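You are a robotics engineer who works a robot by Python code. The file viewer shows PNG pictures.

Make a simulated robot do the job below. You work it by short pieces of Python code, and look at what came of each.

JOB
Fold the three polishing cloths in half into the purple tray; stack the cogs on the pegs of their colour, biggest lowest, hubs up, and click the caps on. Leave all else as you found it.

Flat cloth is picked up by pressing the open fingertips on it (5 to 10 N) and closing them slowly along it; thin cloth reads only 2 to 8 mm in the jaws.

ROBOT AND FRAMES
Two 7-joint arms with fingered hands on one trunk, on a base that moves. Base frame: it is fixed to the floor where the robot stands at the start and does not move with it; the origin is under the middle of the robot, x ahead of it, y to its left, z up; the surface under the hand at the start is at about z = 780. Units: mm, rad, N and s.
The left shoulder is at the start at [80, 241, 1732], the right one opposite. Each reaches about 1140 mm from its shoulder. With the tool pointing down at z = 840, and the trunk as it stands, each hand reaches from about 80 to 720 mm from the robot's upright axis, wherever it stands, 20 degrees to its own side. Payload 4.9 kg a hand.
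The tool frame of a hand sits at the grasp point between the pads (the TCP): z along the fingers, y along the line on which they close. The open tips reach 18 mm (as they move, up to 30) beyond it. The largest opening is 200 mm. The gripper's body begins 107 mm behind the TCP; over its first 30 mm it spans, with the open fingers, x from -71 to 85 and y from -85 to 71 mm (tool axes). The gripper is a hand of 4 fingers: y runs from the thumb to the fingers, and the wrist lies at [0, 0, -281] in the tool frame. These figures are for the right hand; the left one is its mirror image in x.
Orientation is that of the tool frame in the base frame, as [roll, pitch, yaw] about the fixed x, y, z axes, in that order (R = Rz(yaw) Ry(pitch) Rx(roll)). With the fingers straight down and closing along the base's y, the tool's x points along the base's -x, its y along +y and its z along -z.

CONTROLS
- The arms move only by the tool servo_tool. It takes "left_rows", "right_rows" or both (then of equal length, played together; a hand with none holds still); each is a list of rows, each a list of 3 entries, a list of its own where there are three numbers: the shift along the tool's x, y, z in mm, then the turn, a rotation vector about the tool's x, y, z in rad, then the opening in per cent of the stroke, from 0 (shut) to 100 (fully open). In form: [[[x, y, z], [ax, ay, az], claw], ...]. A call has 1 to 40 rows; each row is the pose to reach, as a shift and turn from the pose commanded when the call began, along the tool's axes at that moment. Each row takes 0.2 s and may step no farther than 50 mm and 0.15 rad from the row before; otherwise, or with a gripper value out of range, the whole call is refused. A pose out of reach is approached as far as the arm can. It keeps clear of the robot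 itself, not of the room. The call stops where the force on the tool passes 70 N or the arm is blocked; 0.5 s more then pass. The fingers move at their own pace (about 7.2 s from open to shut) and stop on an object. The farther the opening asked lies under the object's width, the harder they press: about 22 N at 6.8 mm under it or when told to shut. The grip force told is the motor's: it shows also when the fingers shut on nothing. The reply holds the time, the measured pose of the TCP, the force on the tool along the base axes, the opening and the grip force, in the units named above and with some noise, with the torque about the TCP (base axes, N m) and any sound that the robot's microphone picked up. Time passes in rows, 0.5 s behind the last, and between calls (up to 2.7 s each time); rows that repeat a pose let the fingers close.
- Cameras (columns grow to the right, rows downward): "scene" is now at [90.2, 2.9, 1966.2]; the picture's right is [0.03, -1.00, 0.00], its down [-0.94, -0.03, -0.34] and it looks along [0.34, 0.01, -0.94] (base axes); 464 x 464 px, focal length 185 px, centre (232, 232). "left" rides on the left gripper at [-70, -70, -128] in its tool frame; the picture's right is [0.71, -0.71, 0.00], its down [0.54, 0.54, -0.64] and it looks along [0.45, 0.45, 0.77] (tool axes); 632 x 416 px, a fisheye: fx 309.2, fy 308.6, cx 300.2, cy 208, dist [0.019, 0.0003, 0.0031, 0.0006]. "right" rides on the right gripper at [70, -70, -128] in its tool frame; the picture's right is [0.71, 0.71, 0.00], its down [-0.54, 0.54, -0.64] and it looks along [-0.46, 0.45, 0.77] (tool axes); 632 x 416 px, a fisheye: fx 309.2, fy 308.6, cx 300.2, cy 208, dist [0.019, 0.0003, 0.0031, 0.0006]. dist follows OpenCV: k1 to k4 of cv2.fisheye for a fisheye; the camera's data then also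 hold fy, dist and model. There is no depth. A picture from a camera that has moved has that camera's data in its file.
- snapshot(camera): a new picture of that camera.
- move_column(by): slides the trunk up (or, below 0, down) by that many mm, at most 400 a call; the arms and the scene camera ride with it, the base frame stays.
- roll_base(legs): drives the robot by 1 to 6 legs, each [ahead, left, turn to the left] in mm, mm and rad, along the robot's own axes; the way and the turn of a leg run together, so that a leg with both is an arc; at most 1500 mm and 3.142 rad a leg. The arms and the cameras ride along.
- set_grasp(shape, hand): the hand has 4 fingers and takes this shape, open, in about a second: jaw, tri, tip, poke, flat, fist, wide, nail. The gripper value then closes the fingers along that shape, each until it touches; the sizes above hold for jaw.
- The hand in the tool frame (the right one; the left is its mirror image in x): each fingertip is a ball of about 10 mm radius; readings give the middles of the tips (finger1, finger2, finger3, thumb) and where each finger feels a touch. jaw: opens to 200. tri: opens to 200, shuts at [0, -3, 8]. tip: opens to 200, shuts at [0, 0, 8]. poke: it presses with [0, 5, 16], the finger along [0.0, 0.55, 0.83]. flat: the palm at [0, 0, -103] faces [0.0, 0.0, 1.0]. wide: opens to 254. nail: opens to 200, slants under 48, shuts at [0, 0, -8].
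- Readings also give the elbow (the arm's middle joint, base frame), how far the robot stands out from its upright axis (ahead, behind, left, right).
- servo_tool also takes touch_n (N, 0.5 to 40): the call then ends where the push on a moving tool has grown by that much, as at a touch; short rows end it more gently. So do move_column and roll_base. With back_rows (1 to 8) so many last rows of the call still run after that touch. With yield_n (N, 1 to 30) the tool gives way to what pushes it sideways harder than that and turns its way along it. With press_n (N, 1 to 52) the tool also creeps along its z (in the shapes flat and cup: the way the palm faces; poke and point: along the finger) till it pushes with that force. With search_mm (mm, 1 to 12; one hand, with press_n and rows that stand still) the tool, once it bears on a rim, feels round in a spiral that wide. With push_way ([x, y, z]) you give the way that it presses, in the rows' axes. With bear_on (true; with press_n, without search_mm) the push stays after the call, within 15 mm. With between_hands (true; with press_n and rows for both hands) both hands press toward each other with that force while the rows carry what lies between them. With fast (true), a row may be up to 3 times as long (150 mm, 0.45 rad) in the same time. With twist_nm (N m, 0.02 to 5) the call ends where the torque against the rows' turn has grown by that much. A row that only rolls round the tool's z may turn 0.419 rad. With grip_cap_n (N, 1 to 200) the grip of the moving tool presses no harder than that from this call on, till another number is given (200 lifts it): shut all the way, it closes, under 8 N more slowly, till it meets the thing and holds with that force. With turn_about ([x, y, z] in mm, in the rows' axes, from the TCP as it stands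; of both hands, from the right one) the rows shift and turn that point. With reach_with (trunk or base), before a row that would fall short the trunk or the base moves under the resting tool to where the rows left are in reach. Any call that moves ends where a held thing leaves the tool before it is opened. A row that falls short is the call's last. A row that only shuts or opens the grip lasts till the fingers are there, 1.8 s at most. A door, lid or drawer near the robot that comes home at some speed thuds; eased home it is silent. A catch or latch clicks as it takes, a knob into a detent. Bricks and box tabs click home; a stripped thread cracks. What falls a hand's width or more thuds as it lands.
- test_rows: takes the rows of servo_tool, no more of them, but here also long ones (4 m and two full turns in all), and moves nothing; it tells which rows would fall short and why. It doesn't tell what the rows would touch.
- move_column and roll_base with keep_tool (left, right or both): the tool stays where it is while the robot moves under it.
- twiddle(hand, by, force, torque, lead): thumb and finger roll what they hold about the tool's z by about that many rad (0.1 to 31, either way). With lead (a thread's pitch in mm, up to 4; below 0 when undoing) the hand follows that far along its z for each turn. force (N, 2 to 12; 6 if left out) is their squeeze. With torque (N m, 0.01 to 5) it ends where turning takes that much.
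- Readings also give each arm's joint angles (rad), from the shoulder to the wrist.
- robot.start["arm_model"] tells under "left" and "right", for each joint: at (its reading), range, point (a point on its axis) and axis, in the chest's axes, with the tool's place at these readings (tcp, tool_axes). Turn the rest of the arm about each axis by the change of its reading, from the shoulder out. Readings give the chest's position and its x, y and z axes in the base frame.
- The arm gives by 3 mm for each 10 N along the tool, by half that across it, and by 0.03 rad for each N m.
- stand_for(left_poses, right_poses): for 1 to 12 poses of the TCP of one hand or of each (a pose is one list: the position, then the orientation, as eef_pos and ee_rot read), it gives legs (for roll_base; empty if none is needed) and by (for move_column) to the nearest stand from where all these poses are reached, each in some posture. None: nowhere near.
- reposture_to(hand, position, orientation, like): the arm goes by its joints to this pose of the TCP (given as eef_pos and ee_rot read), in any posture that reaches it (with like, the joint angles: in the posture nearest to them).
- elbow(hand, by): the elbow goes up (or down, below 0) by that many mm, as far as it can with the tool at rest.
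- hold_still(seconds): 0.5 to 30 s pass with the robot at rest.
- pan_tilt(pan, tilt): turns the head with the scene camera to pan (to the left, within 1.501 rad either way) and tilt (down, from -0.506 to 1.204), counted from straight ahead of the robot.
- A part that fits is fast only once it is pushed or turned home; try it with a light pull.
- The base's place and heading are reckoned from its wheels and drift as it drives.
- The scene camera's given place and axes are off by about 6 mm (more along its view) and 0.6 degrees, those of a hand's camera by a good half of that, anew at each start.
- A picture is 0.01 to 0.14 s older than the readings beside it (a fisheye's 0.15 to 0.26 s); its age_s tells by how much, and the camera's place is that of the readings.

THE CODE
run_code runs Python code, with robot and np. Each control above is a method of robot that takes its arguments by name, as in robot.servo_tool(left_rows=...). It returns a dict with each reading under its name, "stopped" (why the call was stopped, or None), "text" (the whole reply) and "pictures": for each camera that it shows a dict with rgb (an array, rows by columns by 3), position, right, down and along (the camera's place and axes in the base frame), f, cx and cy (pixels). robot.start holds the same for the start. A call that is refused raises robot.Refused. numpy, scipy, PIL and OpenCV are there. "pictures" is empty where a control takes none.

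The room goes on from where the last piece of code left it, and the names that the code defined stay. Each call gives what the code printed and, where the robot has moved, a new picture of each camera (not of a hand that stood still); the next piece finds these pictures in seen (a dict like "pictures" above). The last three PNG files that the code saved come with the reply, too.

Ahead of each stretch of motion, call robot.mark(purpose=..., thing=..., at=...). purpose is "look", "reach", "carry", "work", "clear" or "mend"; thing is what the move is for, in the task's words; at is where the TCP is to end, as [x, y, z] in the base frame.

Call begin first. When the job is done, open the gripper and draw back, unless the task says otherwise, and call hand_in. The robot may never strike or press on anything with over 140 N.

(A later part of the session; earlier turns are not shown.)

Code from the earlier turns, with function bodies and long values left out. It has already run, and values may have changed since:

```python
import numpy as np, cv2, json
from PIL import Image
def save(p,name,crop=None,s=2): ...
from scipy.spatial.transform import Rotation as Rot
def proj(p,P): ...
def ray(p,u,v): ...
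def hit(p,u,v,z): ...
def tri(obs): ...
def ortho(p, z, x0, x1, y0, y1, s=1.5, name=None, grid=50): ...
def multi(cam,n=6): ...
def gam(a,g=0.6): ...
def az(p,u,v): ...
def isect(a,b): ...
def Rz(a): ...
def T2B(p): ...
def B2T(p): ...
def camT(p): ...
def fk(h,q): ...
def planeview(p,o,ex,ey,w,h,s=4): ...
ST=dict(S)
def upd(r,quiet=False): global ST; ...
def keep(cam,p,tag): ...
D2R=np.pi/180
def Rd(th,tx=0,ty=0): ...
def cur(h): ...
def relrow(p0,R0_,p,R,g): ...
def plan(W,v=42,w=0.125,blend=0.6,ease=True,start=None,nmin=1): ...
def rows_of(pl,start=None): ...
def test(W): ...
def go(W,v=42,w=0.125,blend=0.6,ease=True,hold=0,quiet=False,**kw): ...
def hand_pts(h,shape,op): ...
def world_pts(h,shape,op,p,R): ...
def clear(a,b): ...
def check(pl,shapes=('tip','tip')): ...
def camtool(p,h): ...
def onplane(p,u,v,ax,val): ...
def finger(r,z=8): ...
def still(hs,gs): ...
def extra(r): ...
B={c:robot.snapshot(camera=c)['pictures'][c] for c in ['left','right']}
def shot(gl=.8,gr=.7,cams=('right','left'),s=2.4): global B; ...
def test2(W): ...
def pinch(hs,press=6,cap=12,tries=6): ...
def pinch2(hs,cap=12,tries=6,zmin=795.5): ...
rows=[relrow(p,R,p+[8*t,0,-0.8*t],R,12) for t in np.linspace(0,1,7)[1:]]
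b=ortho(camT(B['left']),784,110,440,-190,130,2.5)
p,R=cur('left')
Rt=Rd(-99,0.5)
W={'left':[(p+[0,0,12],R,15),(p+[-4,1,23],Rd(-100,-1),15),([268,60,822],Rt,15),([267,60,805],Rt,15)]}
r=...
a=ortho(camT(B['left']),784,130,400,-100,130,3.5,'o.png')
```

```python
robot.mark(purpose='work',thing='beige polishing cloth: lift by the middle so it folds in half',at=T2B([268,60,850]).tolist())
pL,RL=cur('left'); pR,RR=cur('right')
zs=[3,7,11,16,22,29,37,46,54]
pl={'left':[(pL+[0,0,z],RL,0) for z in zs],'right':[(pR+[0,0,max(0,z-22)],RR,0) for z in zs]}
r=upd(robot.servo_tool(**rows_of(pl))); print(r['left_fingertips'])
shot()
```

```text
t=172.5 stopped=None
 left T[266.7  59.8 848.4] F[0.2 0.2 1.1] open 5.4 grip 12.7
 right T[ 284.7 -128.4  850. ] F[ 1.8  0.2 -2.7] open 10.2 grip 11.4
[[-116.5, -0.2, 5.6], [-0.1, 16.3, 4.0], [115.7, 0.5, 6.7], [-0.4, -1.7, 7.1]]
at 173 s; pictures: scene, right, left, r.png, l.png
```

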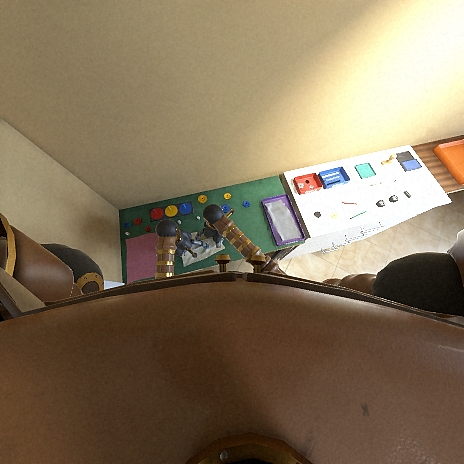

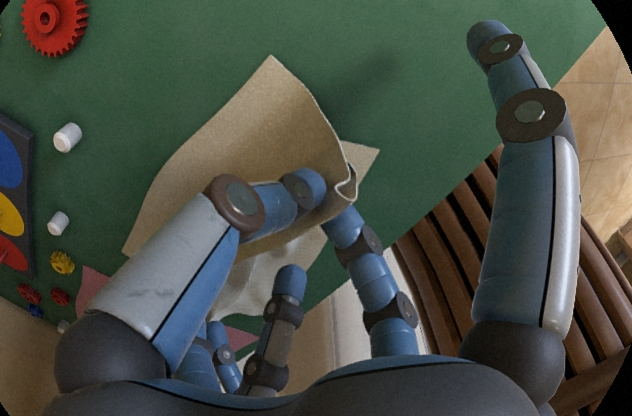

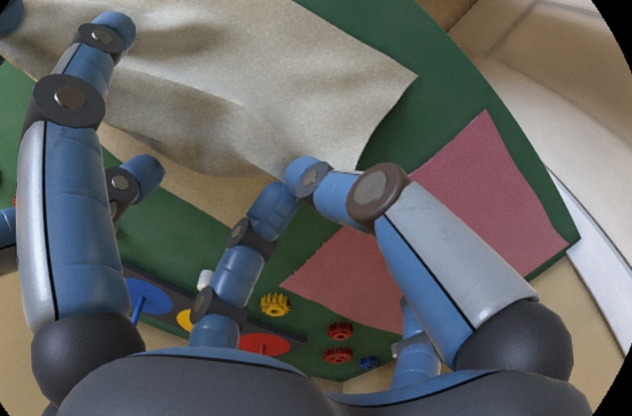

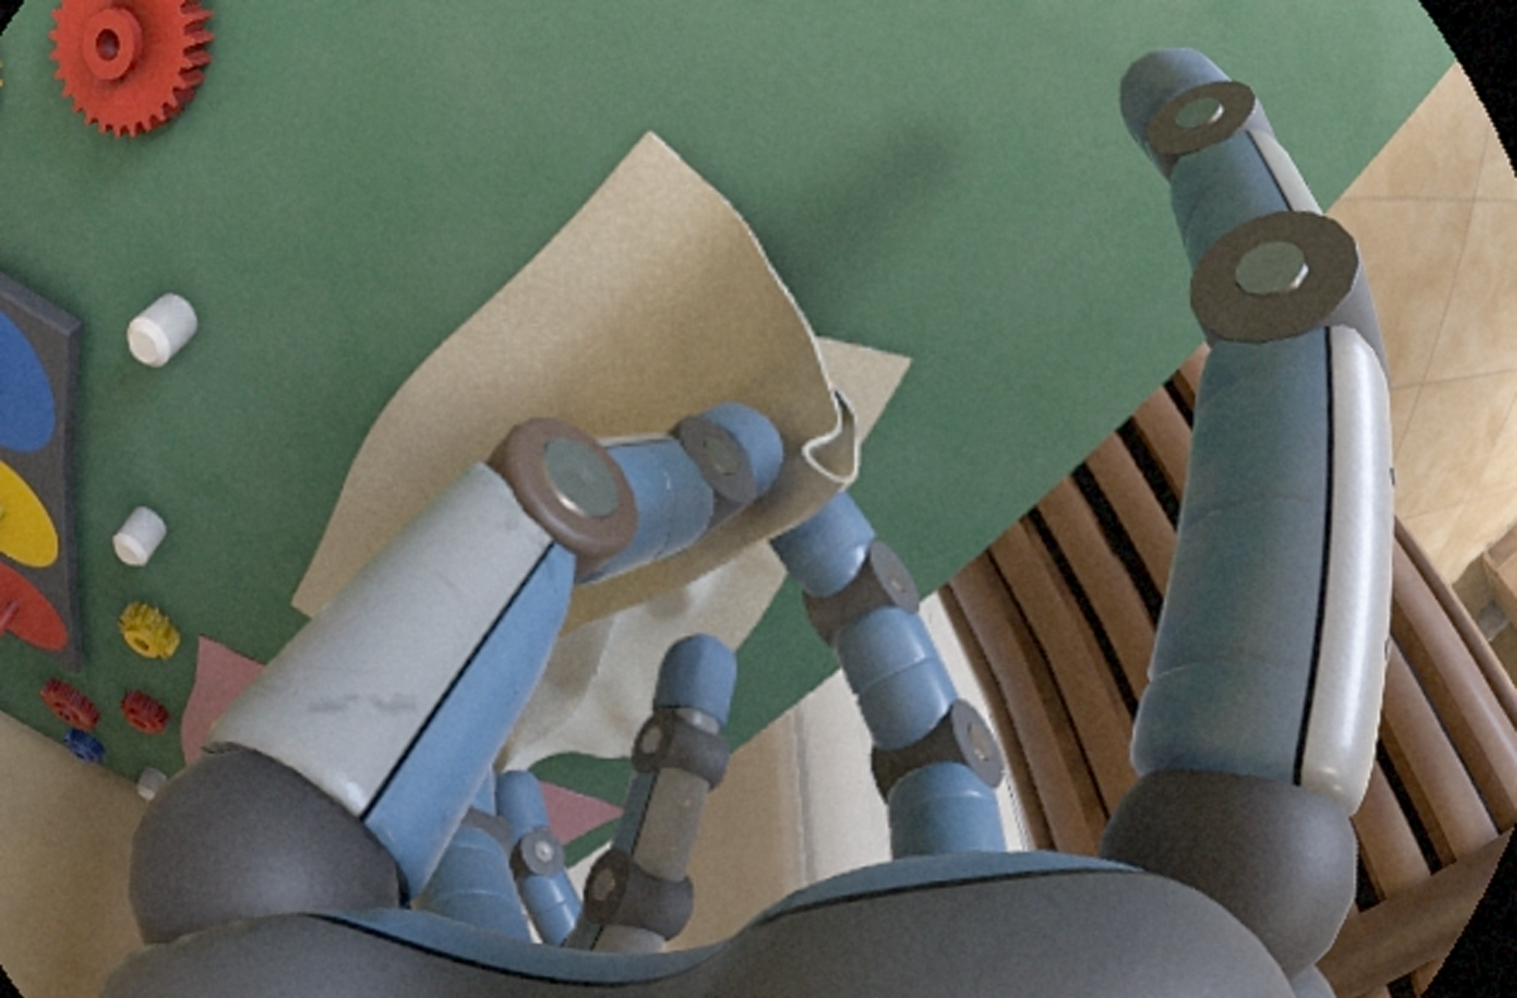

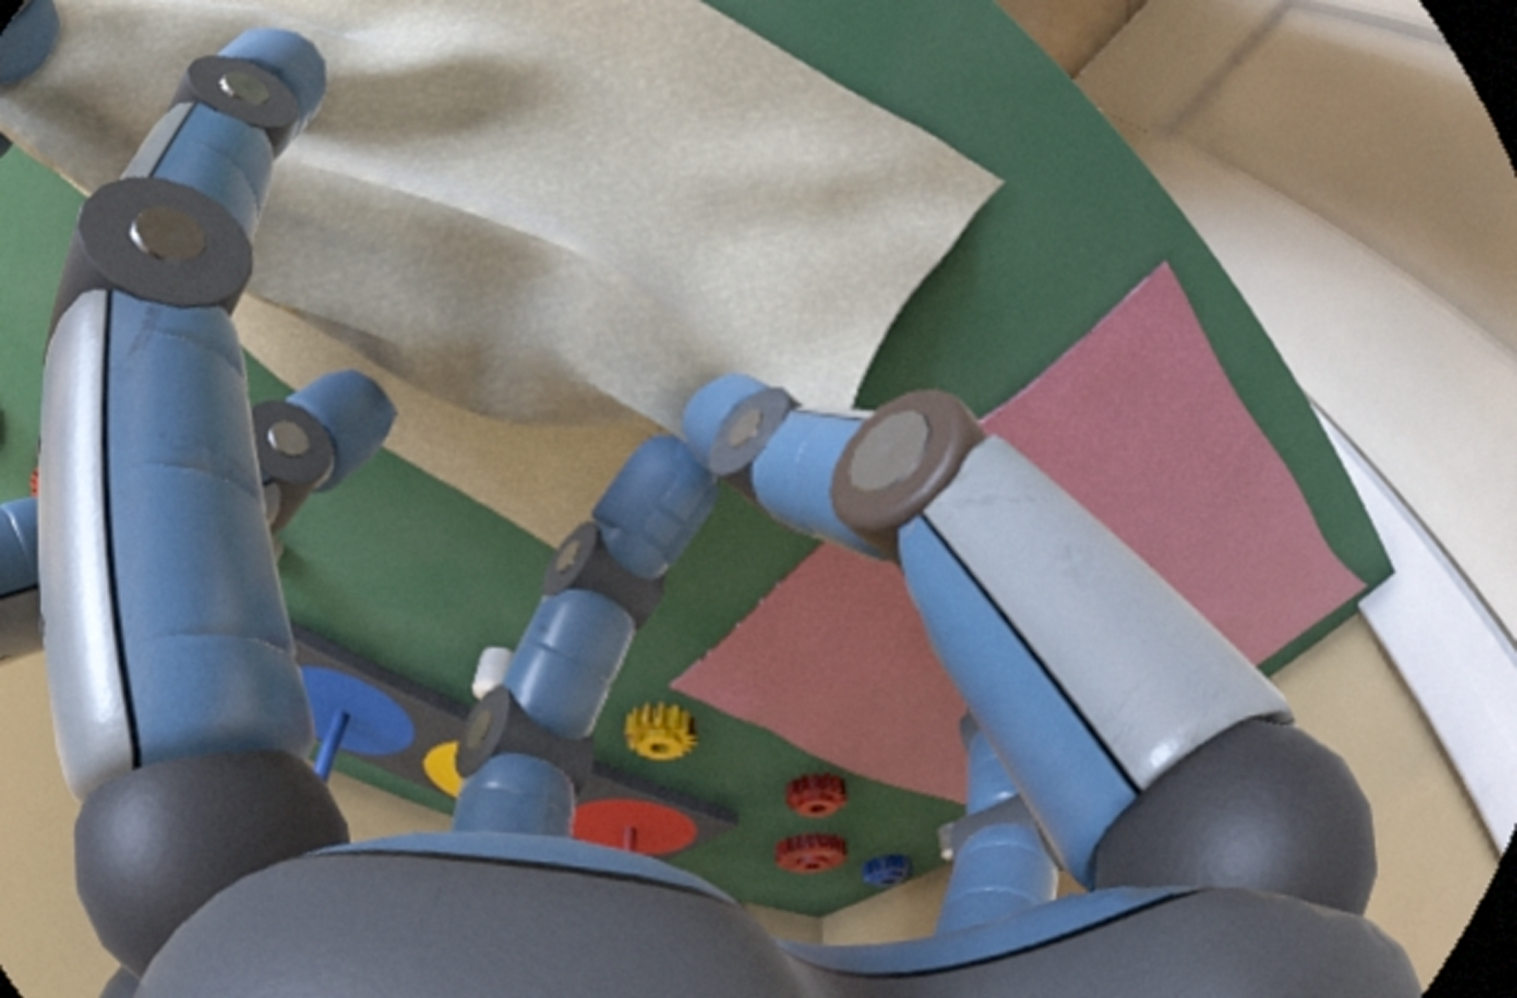

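```python
def pairframe():
    g={}
    for h in('left','right'):
        p,R=cur(h); f=np.array(ST[h+'_fingertips']); y=(f[1][1]+f[3][1])/2
        g[h]=(p+R@[0,y,0],R,y)
    d=g['left'][0]-g['right'][0]; ang=np.degrees(np.arctan2(d[1],d[0])); C=(g['left'][0]+g['right'][0])/2
    return dict(C=C,ang=ang,D=np.linalg.norm(d[:2]),R={h:Rz(-ang*D2R)@g[h][1] for h in g},y={h:g[h][2] for h in g})
def pairW(PF,way,grip=0):
    # way: (u,v,z,ang,tilt,dzL); tilt>0: fingers point to the pair's right-hand side (-v at ang 0)
    W={'left':[],'right':[]}
    for u,v,z,ang,tilt,dzl in way:
        for h,s in(('left',1),('right',-1)):
            R0_=PF['R'][h]; sg=np.sign(R0_[1,1])
            R=Rz(ang*D2R)@R0_@Rot.from_rotvec([sg*tilt*D2R,0,0]).as_matrix()
            p=np.array([u,v,z+(dzl if s>0 else 0)])+Rz(ang*D2R)@[s*PF['D']/2,0,0]-R@[0,PF['y'][h],0]
            W[h].append((p,R,grip))
    return W
PF=pairframe(); print(PF['C'],PF['ang'],PF['D'])
way=[(275,-36,935,90,0,0),(285,-110,972,75,0,0),(300,-200,975,52,0,0),(308,-290,975,30,0,0),(312,-390,975,10,0,0),(313,-480,975,0,0,0),(313,-570,965,0,0,0)]
W=pairW(PF,way); pl=plan(W,v=27,w=0.11,blend=0.9); o=check(pl)
r=robot.test_rows(**rows_of(pl)); print(r['text'].split('\n')[0])
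if 'every row' in r['text']:
    robot.mark(purpose='carry',thing='beige polishing cloth to the purple tray',at=T2B([405,-570,965]).tolist())
    r=upd(robot.servo_tool(**rows_of(pl))); extra(r); shot()
```

```text
[273.45486942 -33.672948   849.13576328] 89.73169815559636 184.69384185728373
rows 29 min hands/far wall/left wall/table [ 14.  68. 205.  62.] [ 8 28  0  0]
left hand would fall short: row 13, 14 (row 13: joint 1, 6 at its end (1 is at the shoulder); short by 26.0 mm and 0.087 rad; another posture of the arm reaches the last pose; with reach_with the robot looks for a place from which the rows are in reach)
at 173 s; pictures: scene
```

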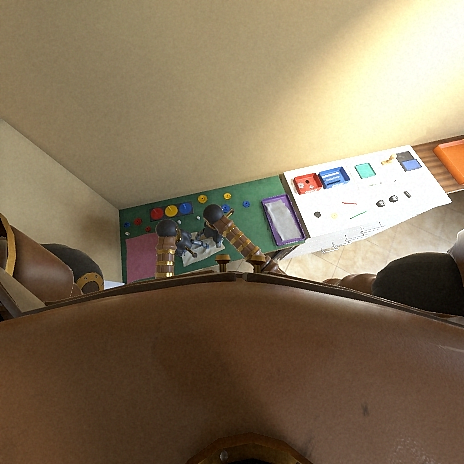

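```python
way=[(285,-42,912,90,0,0),(318,-110,940,76,0,0),(325,-200,960,52,0,0),(318,-290,972,30,0,0),(313,-390,975,10,0,0),(313,-480,975,0,0,0),(313,-570,965,0,0,0)]
W=pairW(PF,way); pl=plan(W,v=27,w=0.11,blend=0.9); o=check(pl)
r=robot.test_rows(**rows_of(pl)); print(r['text'].split('\n')[:2])
if 'every row' in r['text']:
    robot.mark(purpose='carry',thing='beige polishing cloth to the purple tray',at=T2B([405,-570,965]).tolist())
    r=upd(robot.servo_tool(**rows_of(pl))); extra(r); shot()
```

```text
rows 28 min hands/far wall/left wall/table [ 14.  68. 207.  62.] [ 7 21  0  0]
['every row is in reach', 'left fingertips at the last pose, as now bent (base frame): [[436.0, -440.0, 959.0], [553.0, -440.0, 960.0], [666.0, -409.0, 959.0], [550.0, -422.0, 958.0]]']
t=182.0 stopped=None
 left T[ 409.8 -562.2  965.1] F[-0.3  1.8  1.6] open 5.1 grip 12.0
 right T[ 218.2 -581.2  964.6] F[ 0.4  0.6 -1.9] open 10.2 grip 11.8
[]
at 184 s; pictures: scene, right, left, r.png, l.png
```

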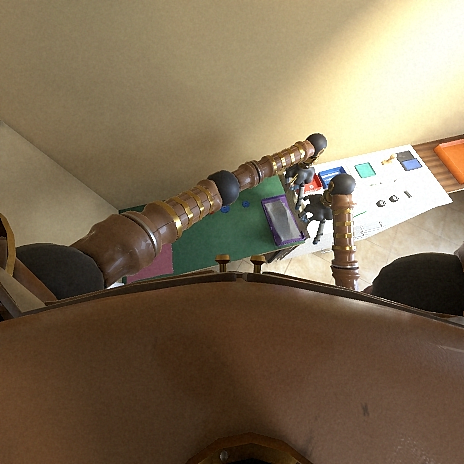

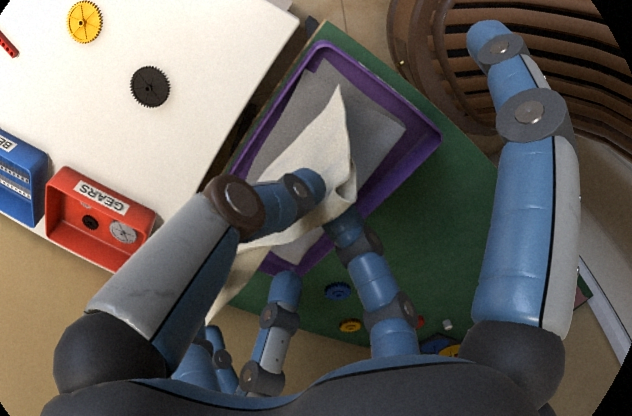

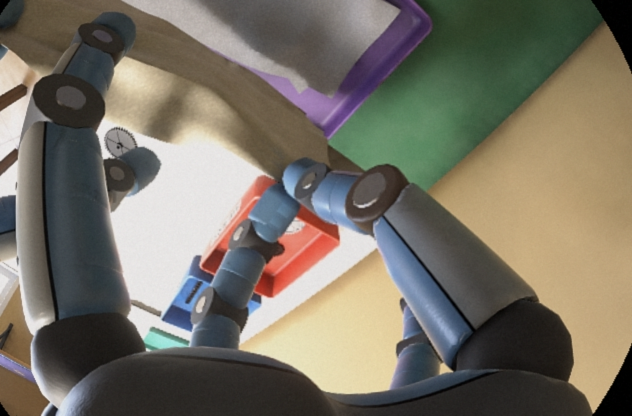

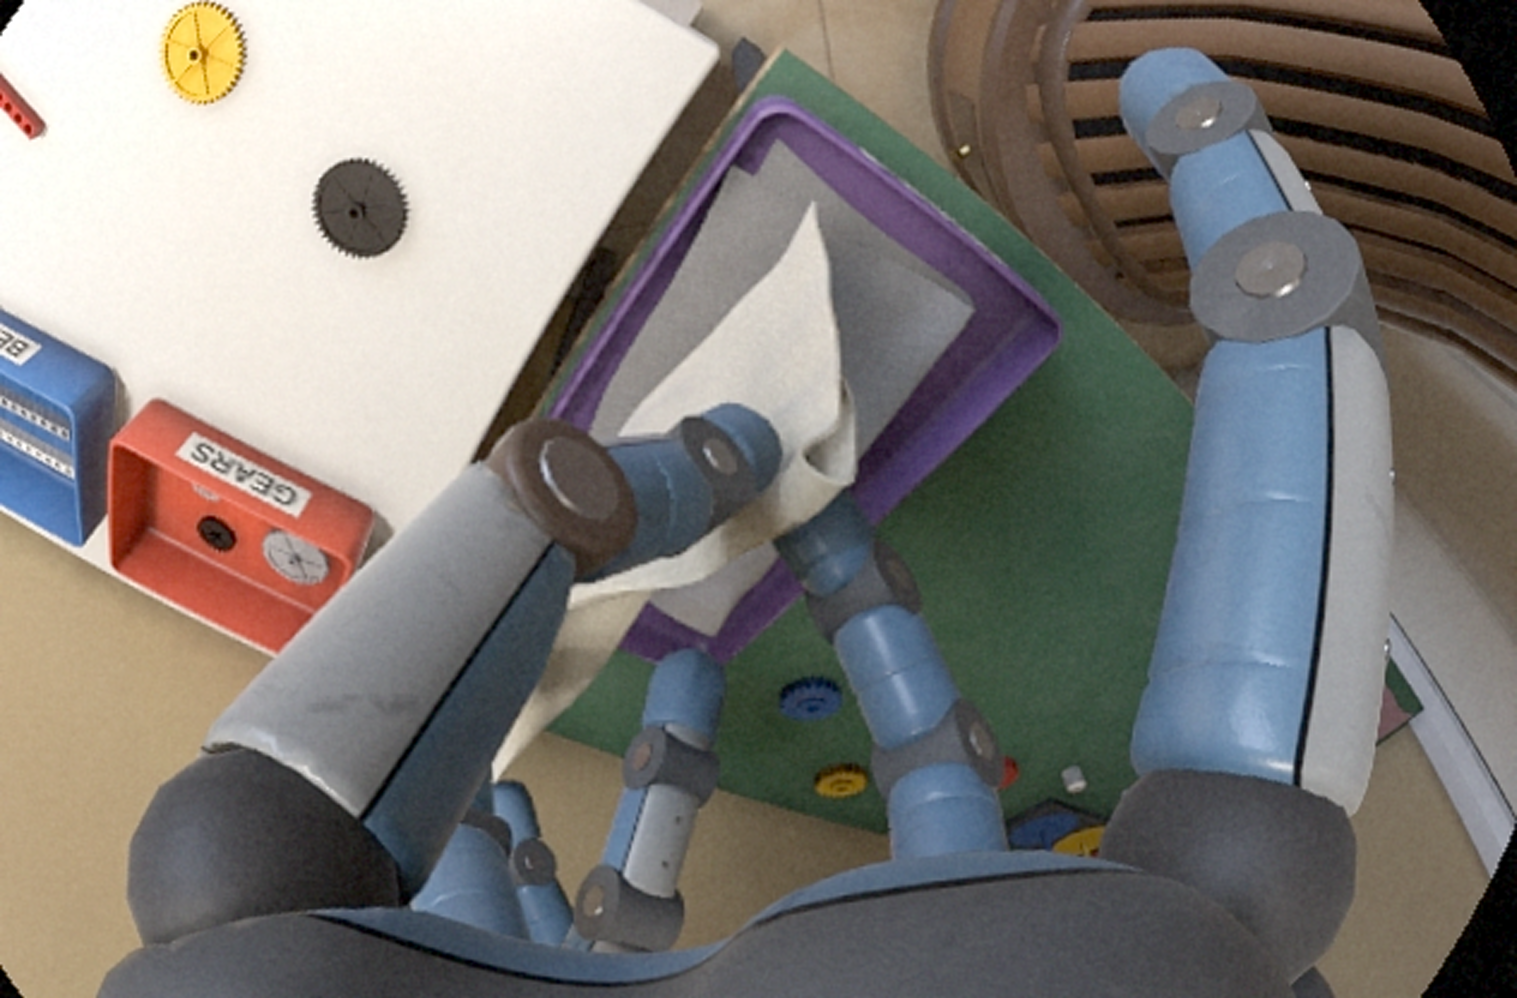

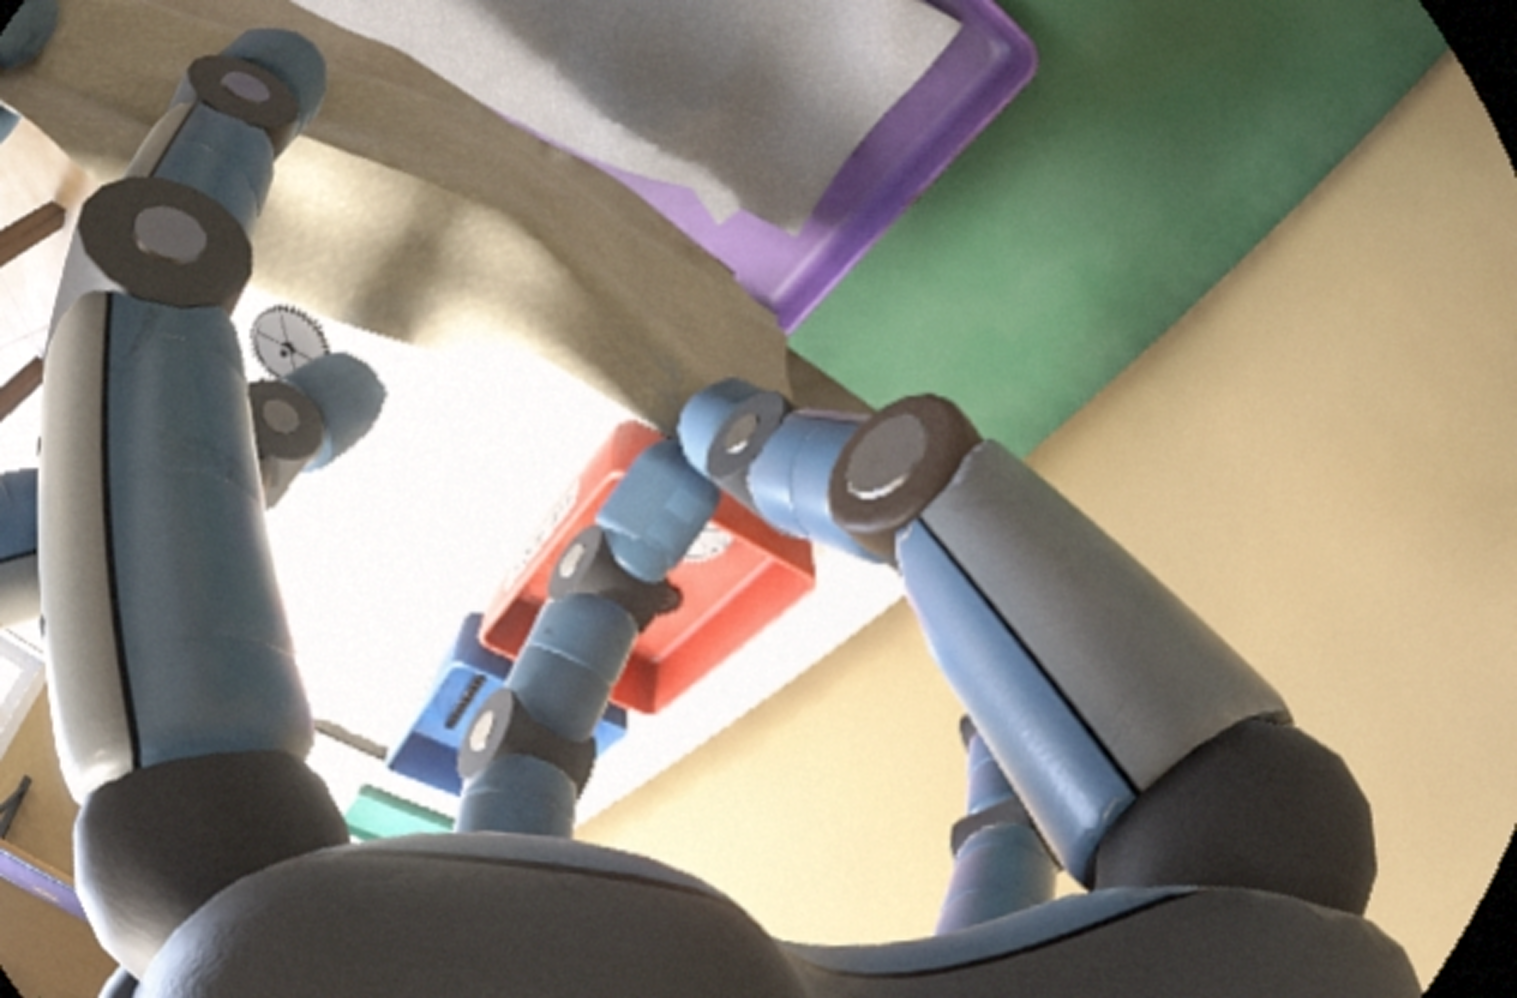

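```python
for c in B: keep(c,B[c],'tray2')
cr,cl=camT(B['right']),camT(B['left'])
for z in(835,850,865):
    print(z,hit(cr,813/2.4-.3,202/2.4-.3,z).round(),[hit(cl,u/2.4-.3,v/2.4-.3,z).round() for u,v in[(735,272),(785,333),(600,170),(400,52)]])
print('grey',[hit(cl,u/2.4-.3,v/2.4-.3,790).round() for u,v in[(722,222),(797,234),(960,20)]])
save(gam(B['left']['rgb'],.8),'l.png',(200,30,440,220),6)
a=ortho(cl,790,300,500,-640,-400,4,'o.png')
```

```text
835 [ 181. -567.  835.] [array([ 418., -565.,  835.]), array([ 449., -574.,  835.]), array([ 356., -561.,  835.]), array([ 272., -561.,  835.])]
850 [ 178. -571.  850.] [array([ 414., -560.,  850.]), array([ 443., -569.,  850.]), array([ 355., -556.,  850.]), array([ 276., -556.,  850.])]
865 [ 176. -575.  865.] [array([ 410., -555.,  865.]), array([ 437., -563.,  865.]), array([ 355., -552.,  865.]), array([ 281., -552.,  865.])]
grey [array([ 411., -564.,  790.]), array([ 439., -549.,  790.]), array([ 431., -436.,  790.])]
at 184 s; pictures: l.png, o.png
```

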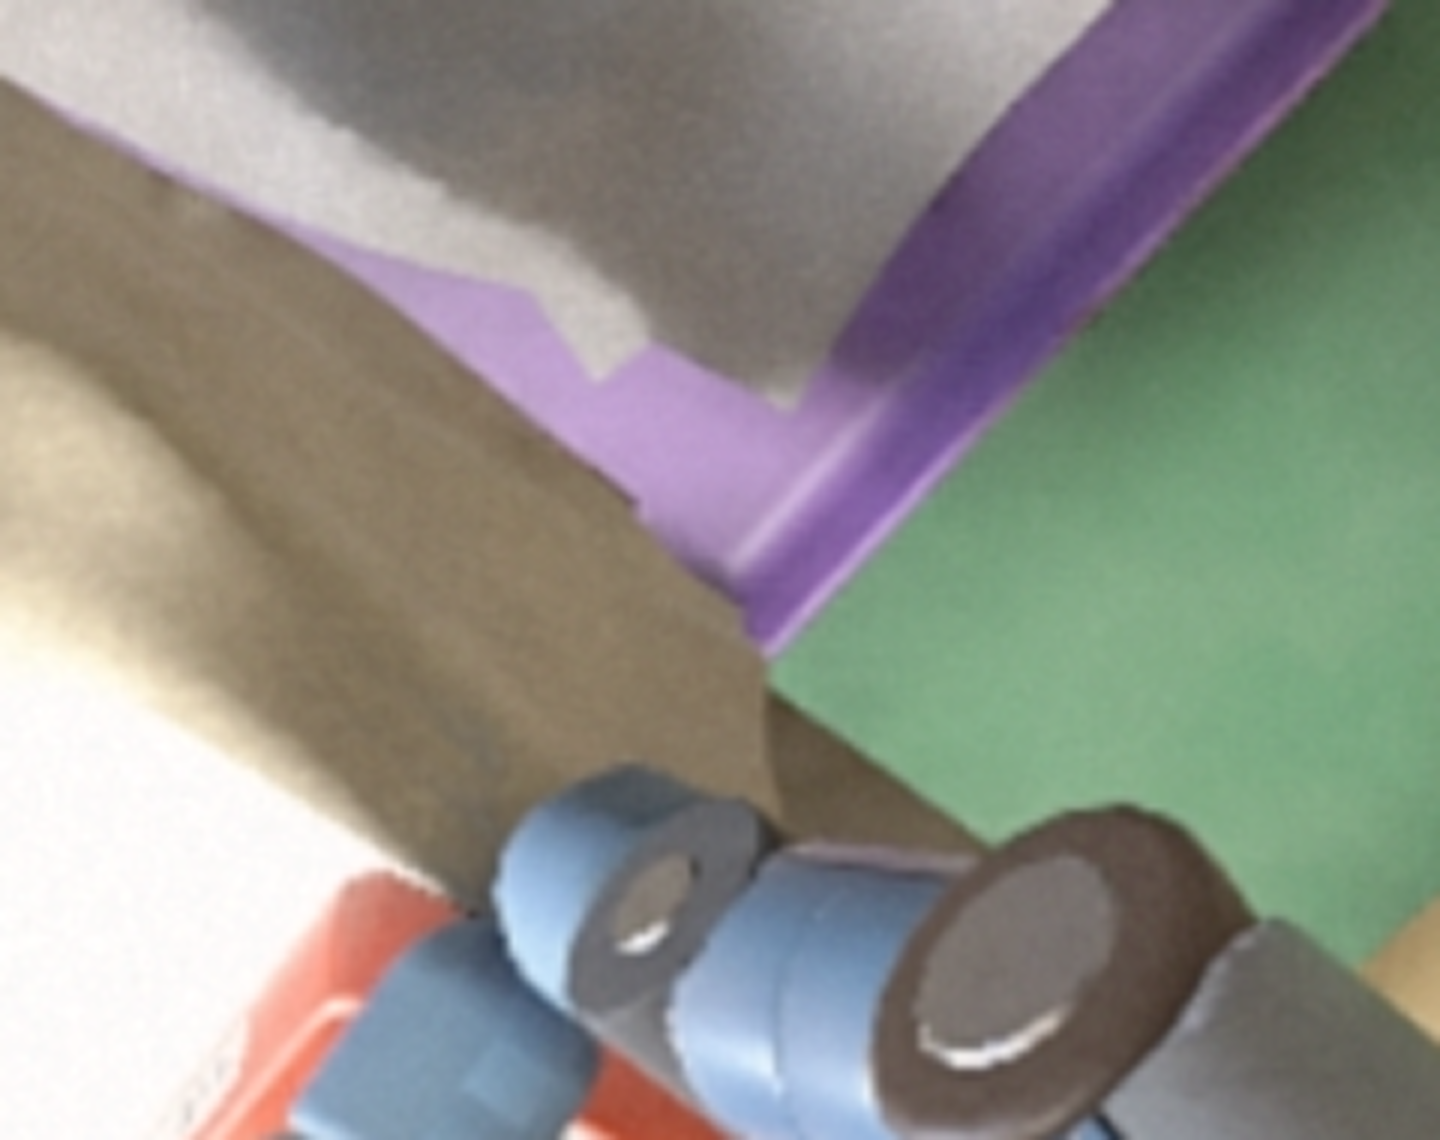

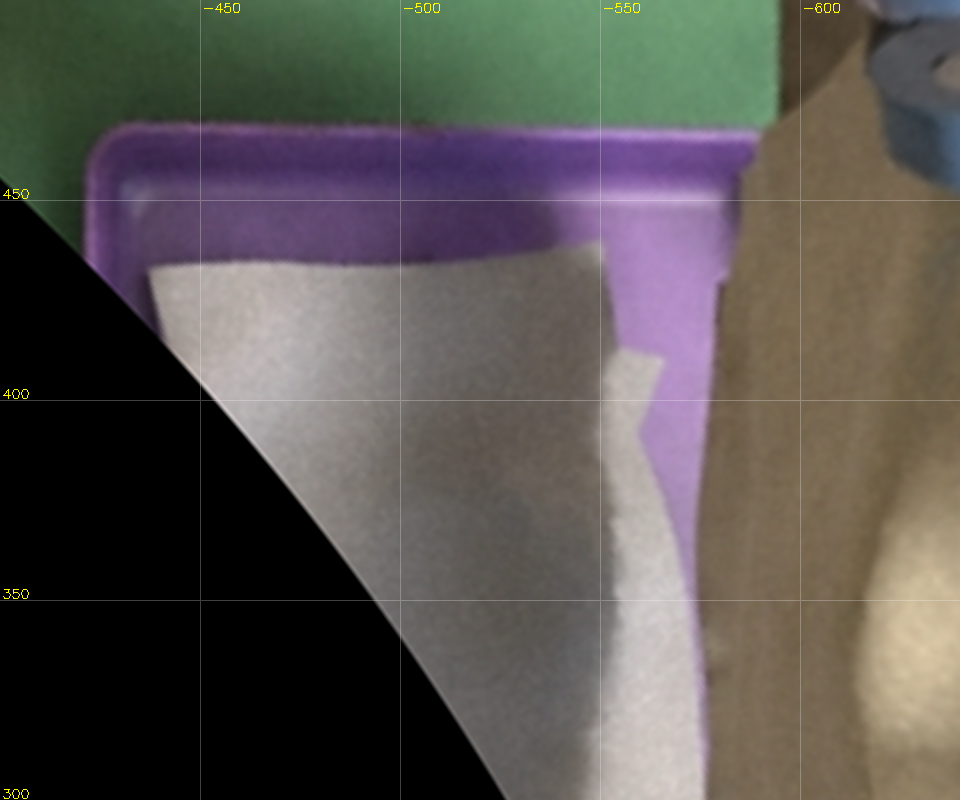

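```python
robot.mark(purpose='carry',thing='beige polishing cloth: lay it down in the purple tray',at=T2B([412,-475,832]).tolist())
way=[(320,-584,925,0,0,14),(320,-584,903,0,2,14),(320,-566,891,0,5,13),(320,-542,876,0.5,8,11)]
W=pairW(PF,way); pl=plan(W,v=12,blend=0.5); o=check(pl)
r=robot.test_rows(**rows_of(pl)); print(r['text'].split('\n')[0])
r=upd(robot.servo_tool(**rows_of(pl))); extra(r); shot()
```

```text
rows 12 min hands/far wall/left wall/table [ 14.  61. 838.  75.] [ 8 11 11 11]
every row is in reach
t=188.5 stopped=None
 left T[ 413.1 -534.1  885.1] F[-0.4 -0.2  0.7] open 5.1 grip 12.1
 right T[ 225.5 -554.4  877.5] F[ 0.3 -1.  -0.4] open 10.2 grip 12.0
[]
at 189 s; pictures: scene, right, left, r.png, l.png
```

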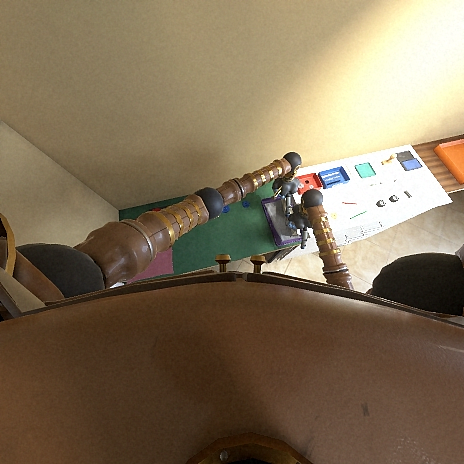

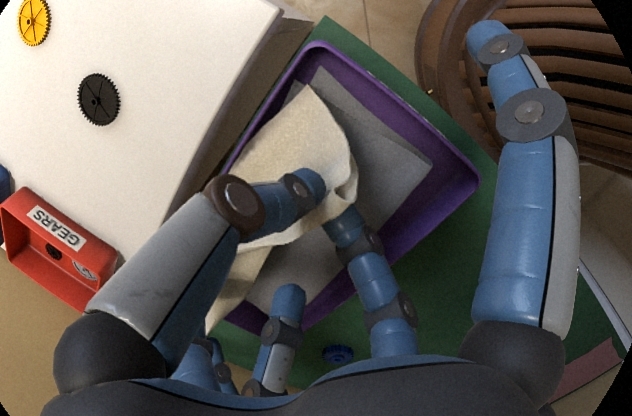

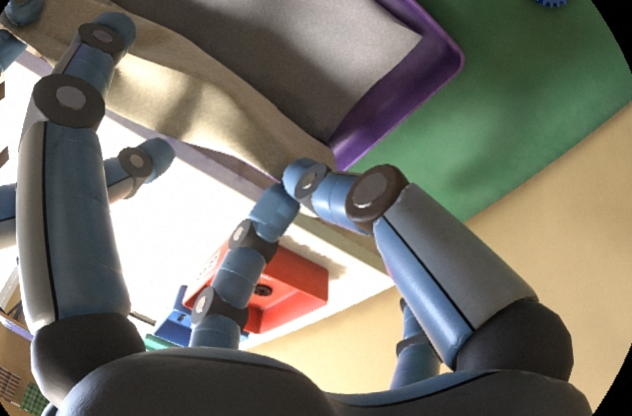

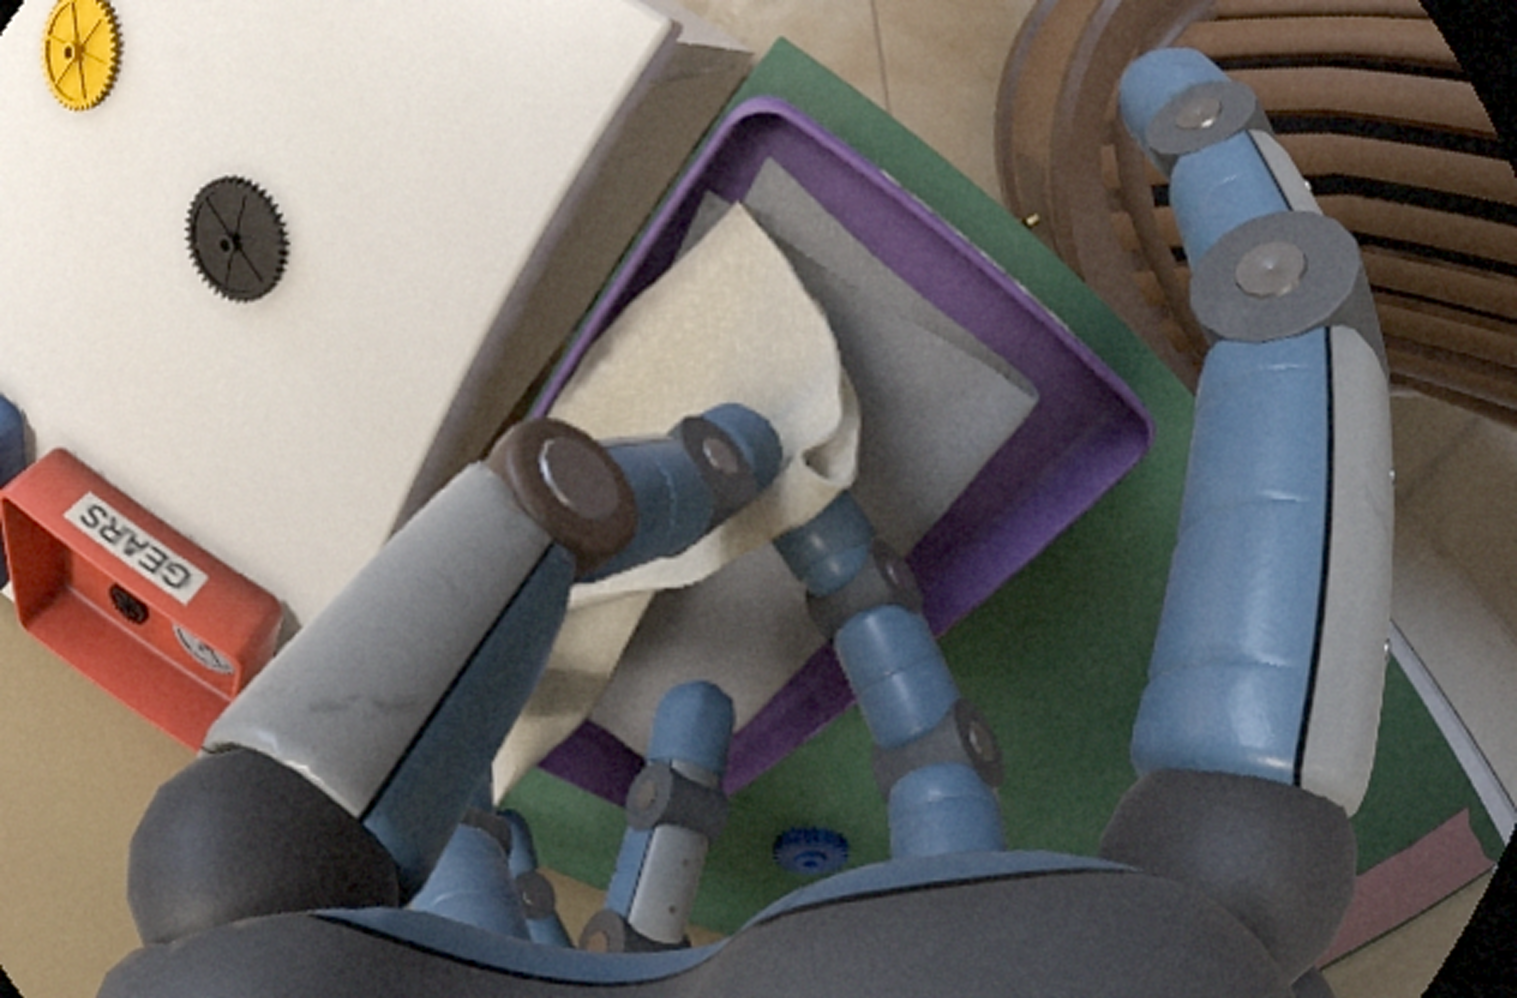

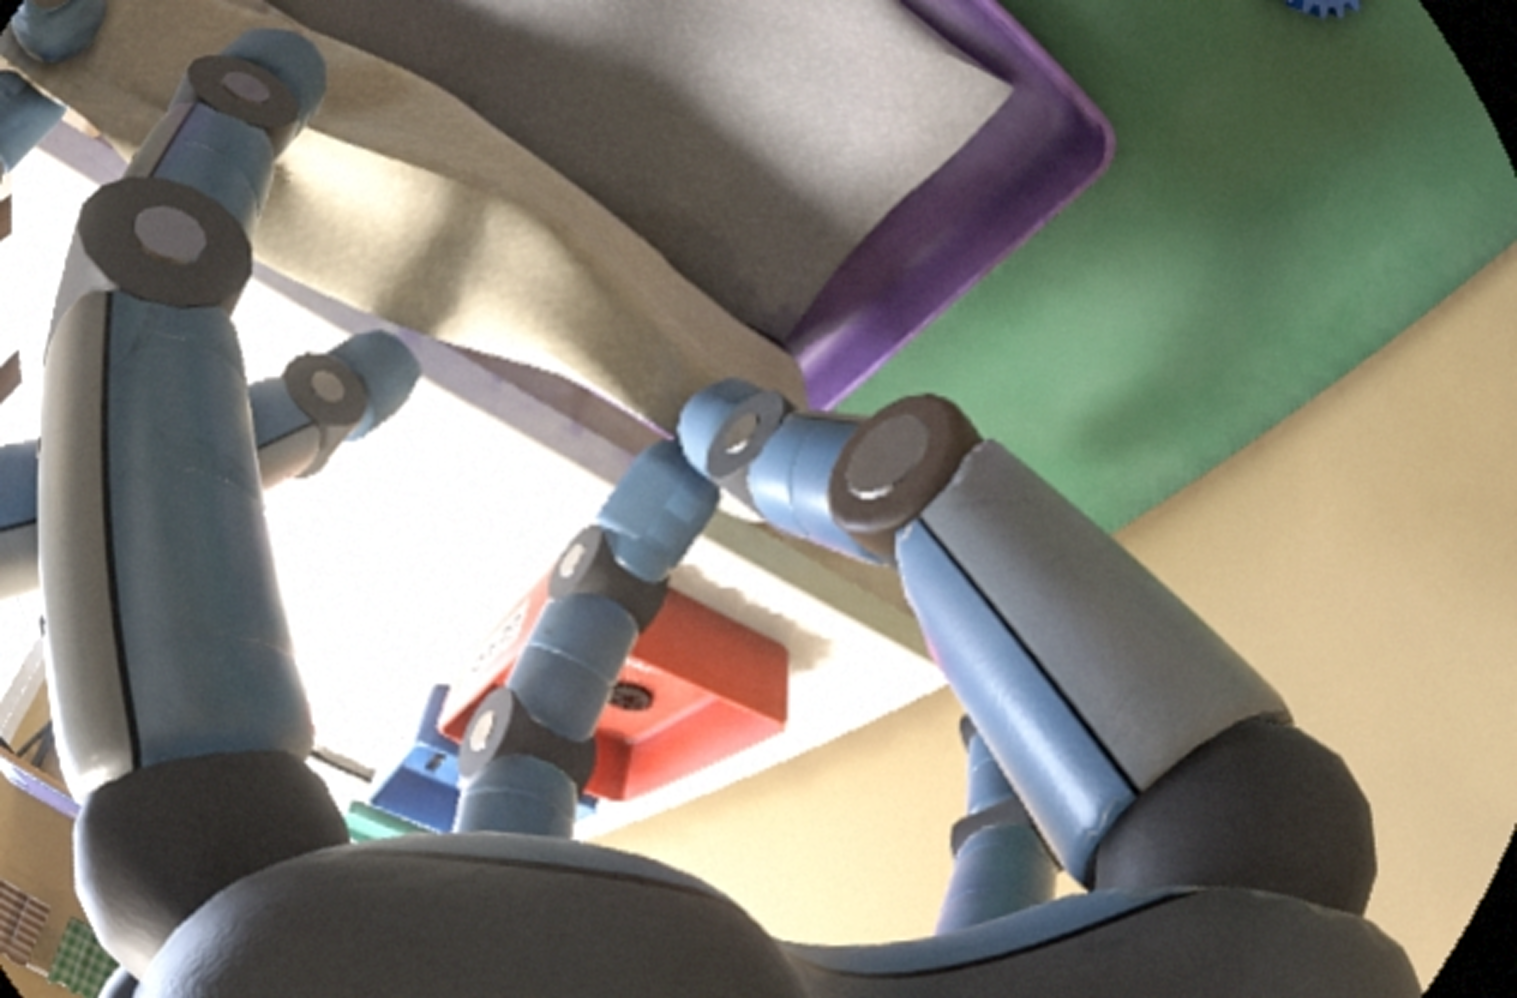

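```python
def rimclear(h,op,p,R):
    a=world_pts(h,'tip',op,p,R); a=a[(a[:,0]>150)&(a[:,0]<475)]
    return (np.hypot(a[:,1]+440,np.maximum(a[:,2]-817,0))-a[:,3]).min()
way=[(319,-511,853,1.5,10,9),(318,-481,831,2.5,11,7)]
W=pairW(PF,way)
print([(h,[round(rimclear(h,op,*W[h][-1][:2])) for op in(6,26)],W[h][-1][0].round()) for h in W])
r=go(W,v=12,blend=0.5); extra(r)
shot()
```

```text
[('left', [9, 2], array([ 411., -470.,  837.])), ('right', [22, 17], array([ 224., -497.,  833.]))]
t=190.9 stopped=None
 left T[ 410.5 -469.3  836.9] F[ 0.3 -0.4  0.8] open 5.1 grip 11.9
 right T[ 224.  -495.9  834. ] F[-0.2 -1.6 -1.6] open 10.2 grip 12.3
[]
at 193 s; pictures: scene, right, left, r.png, l.png
```

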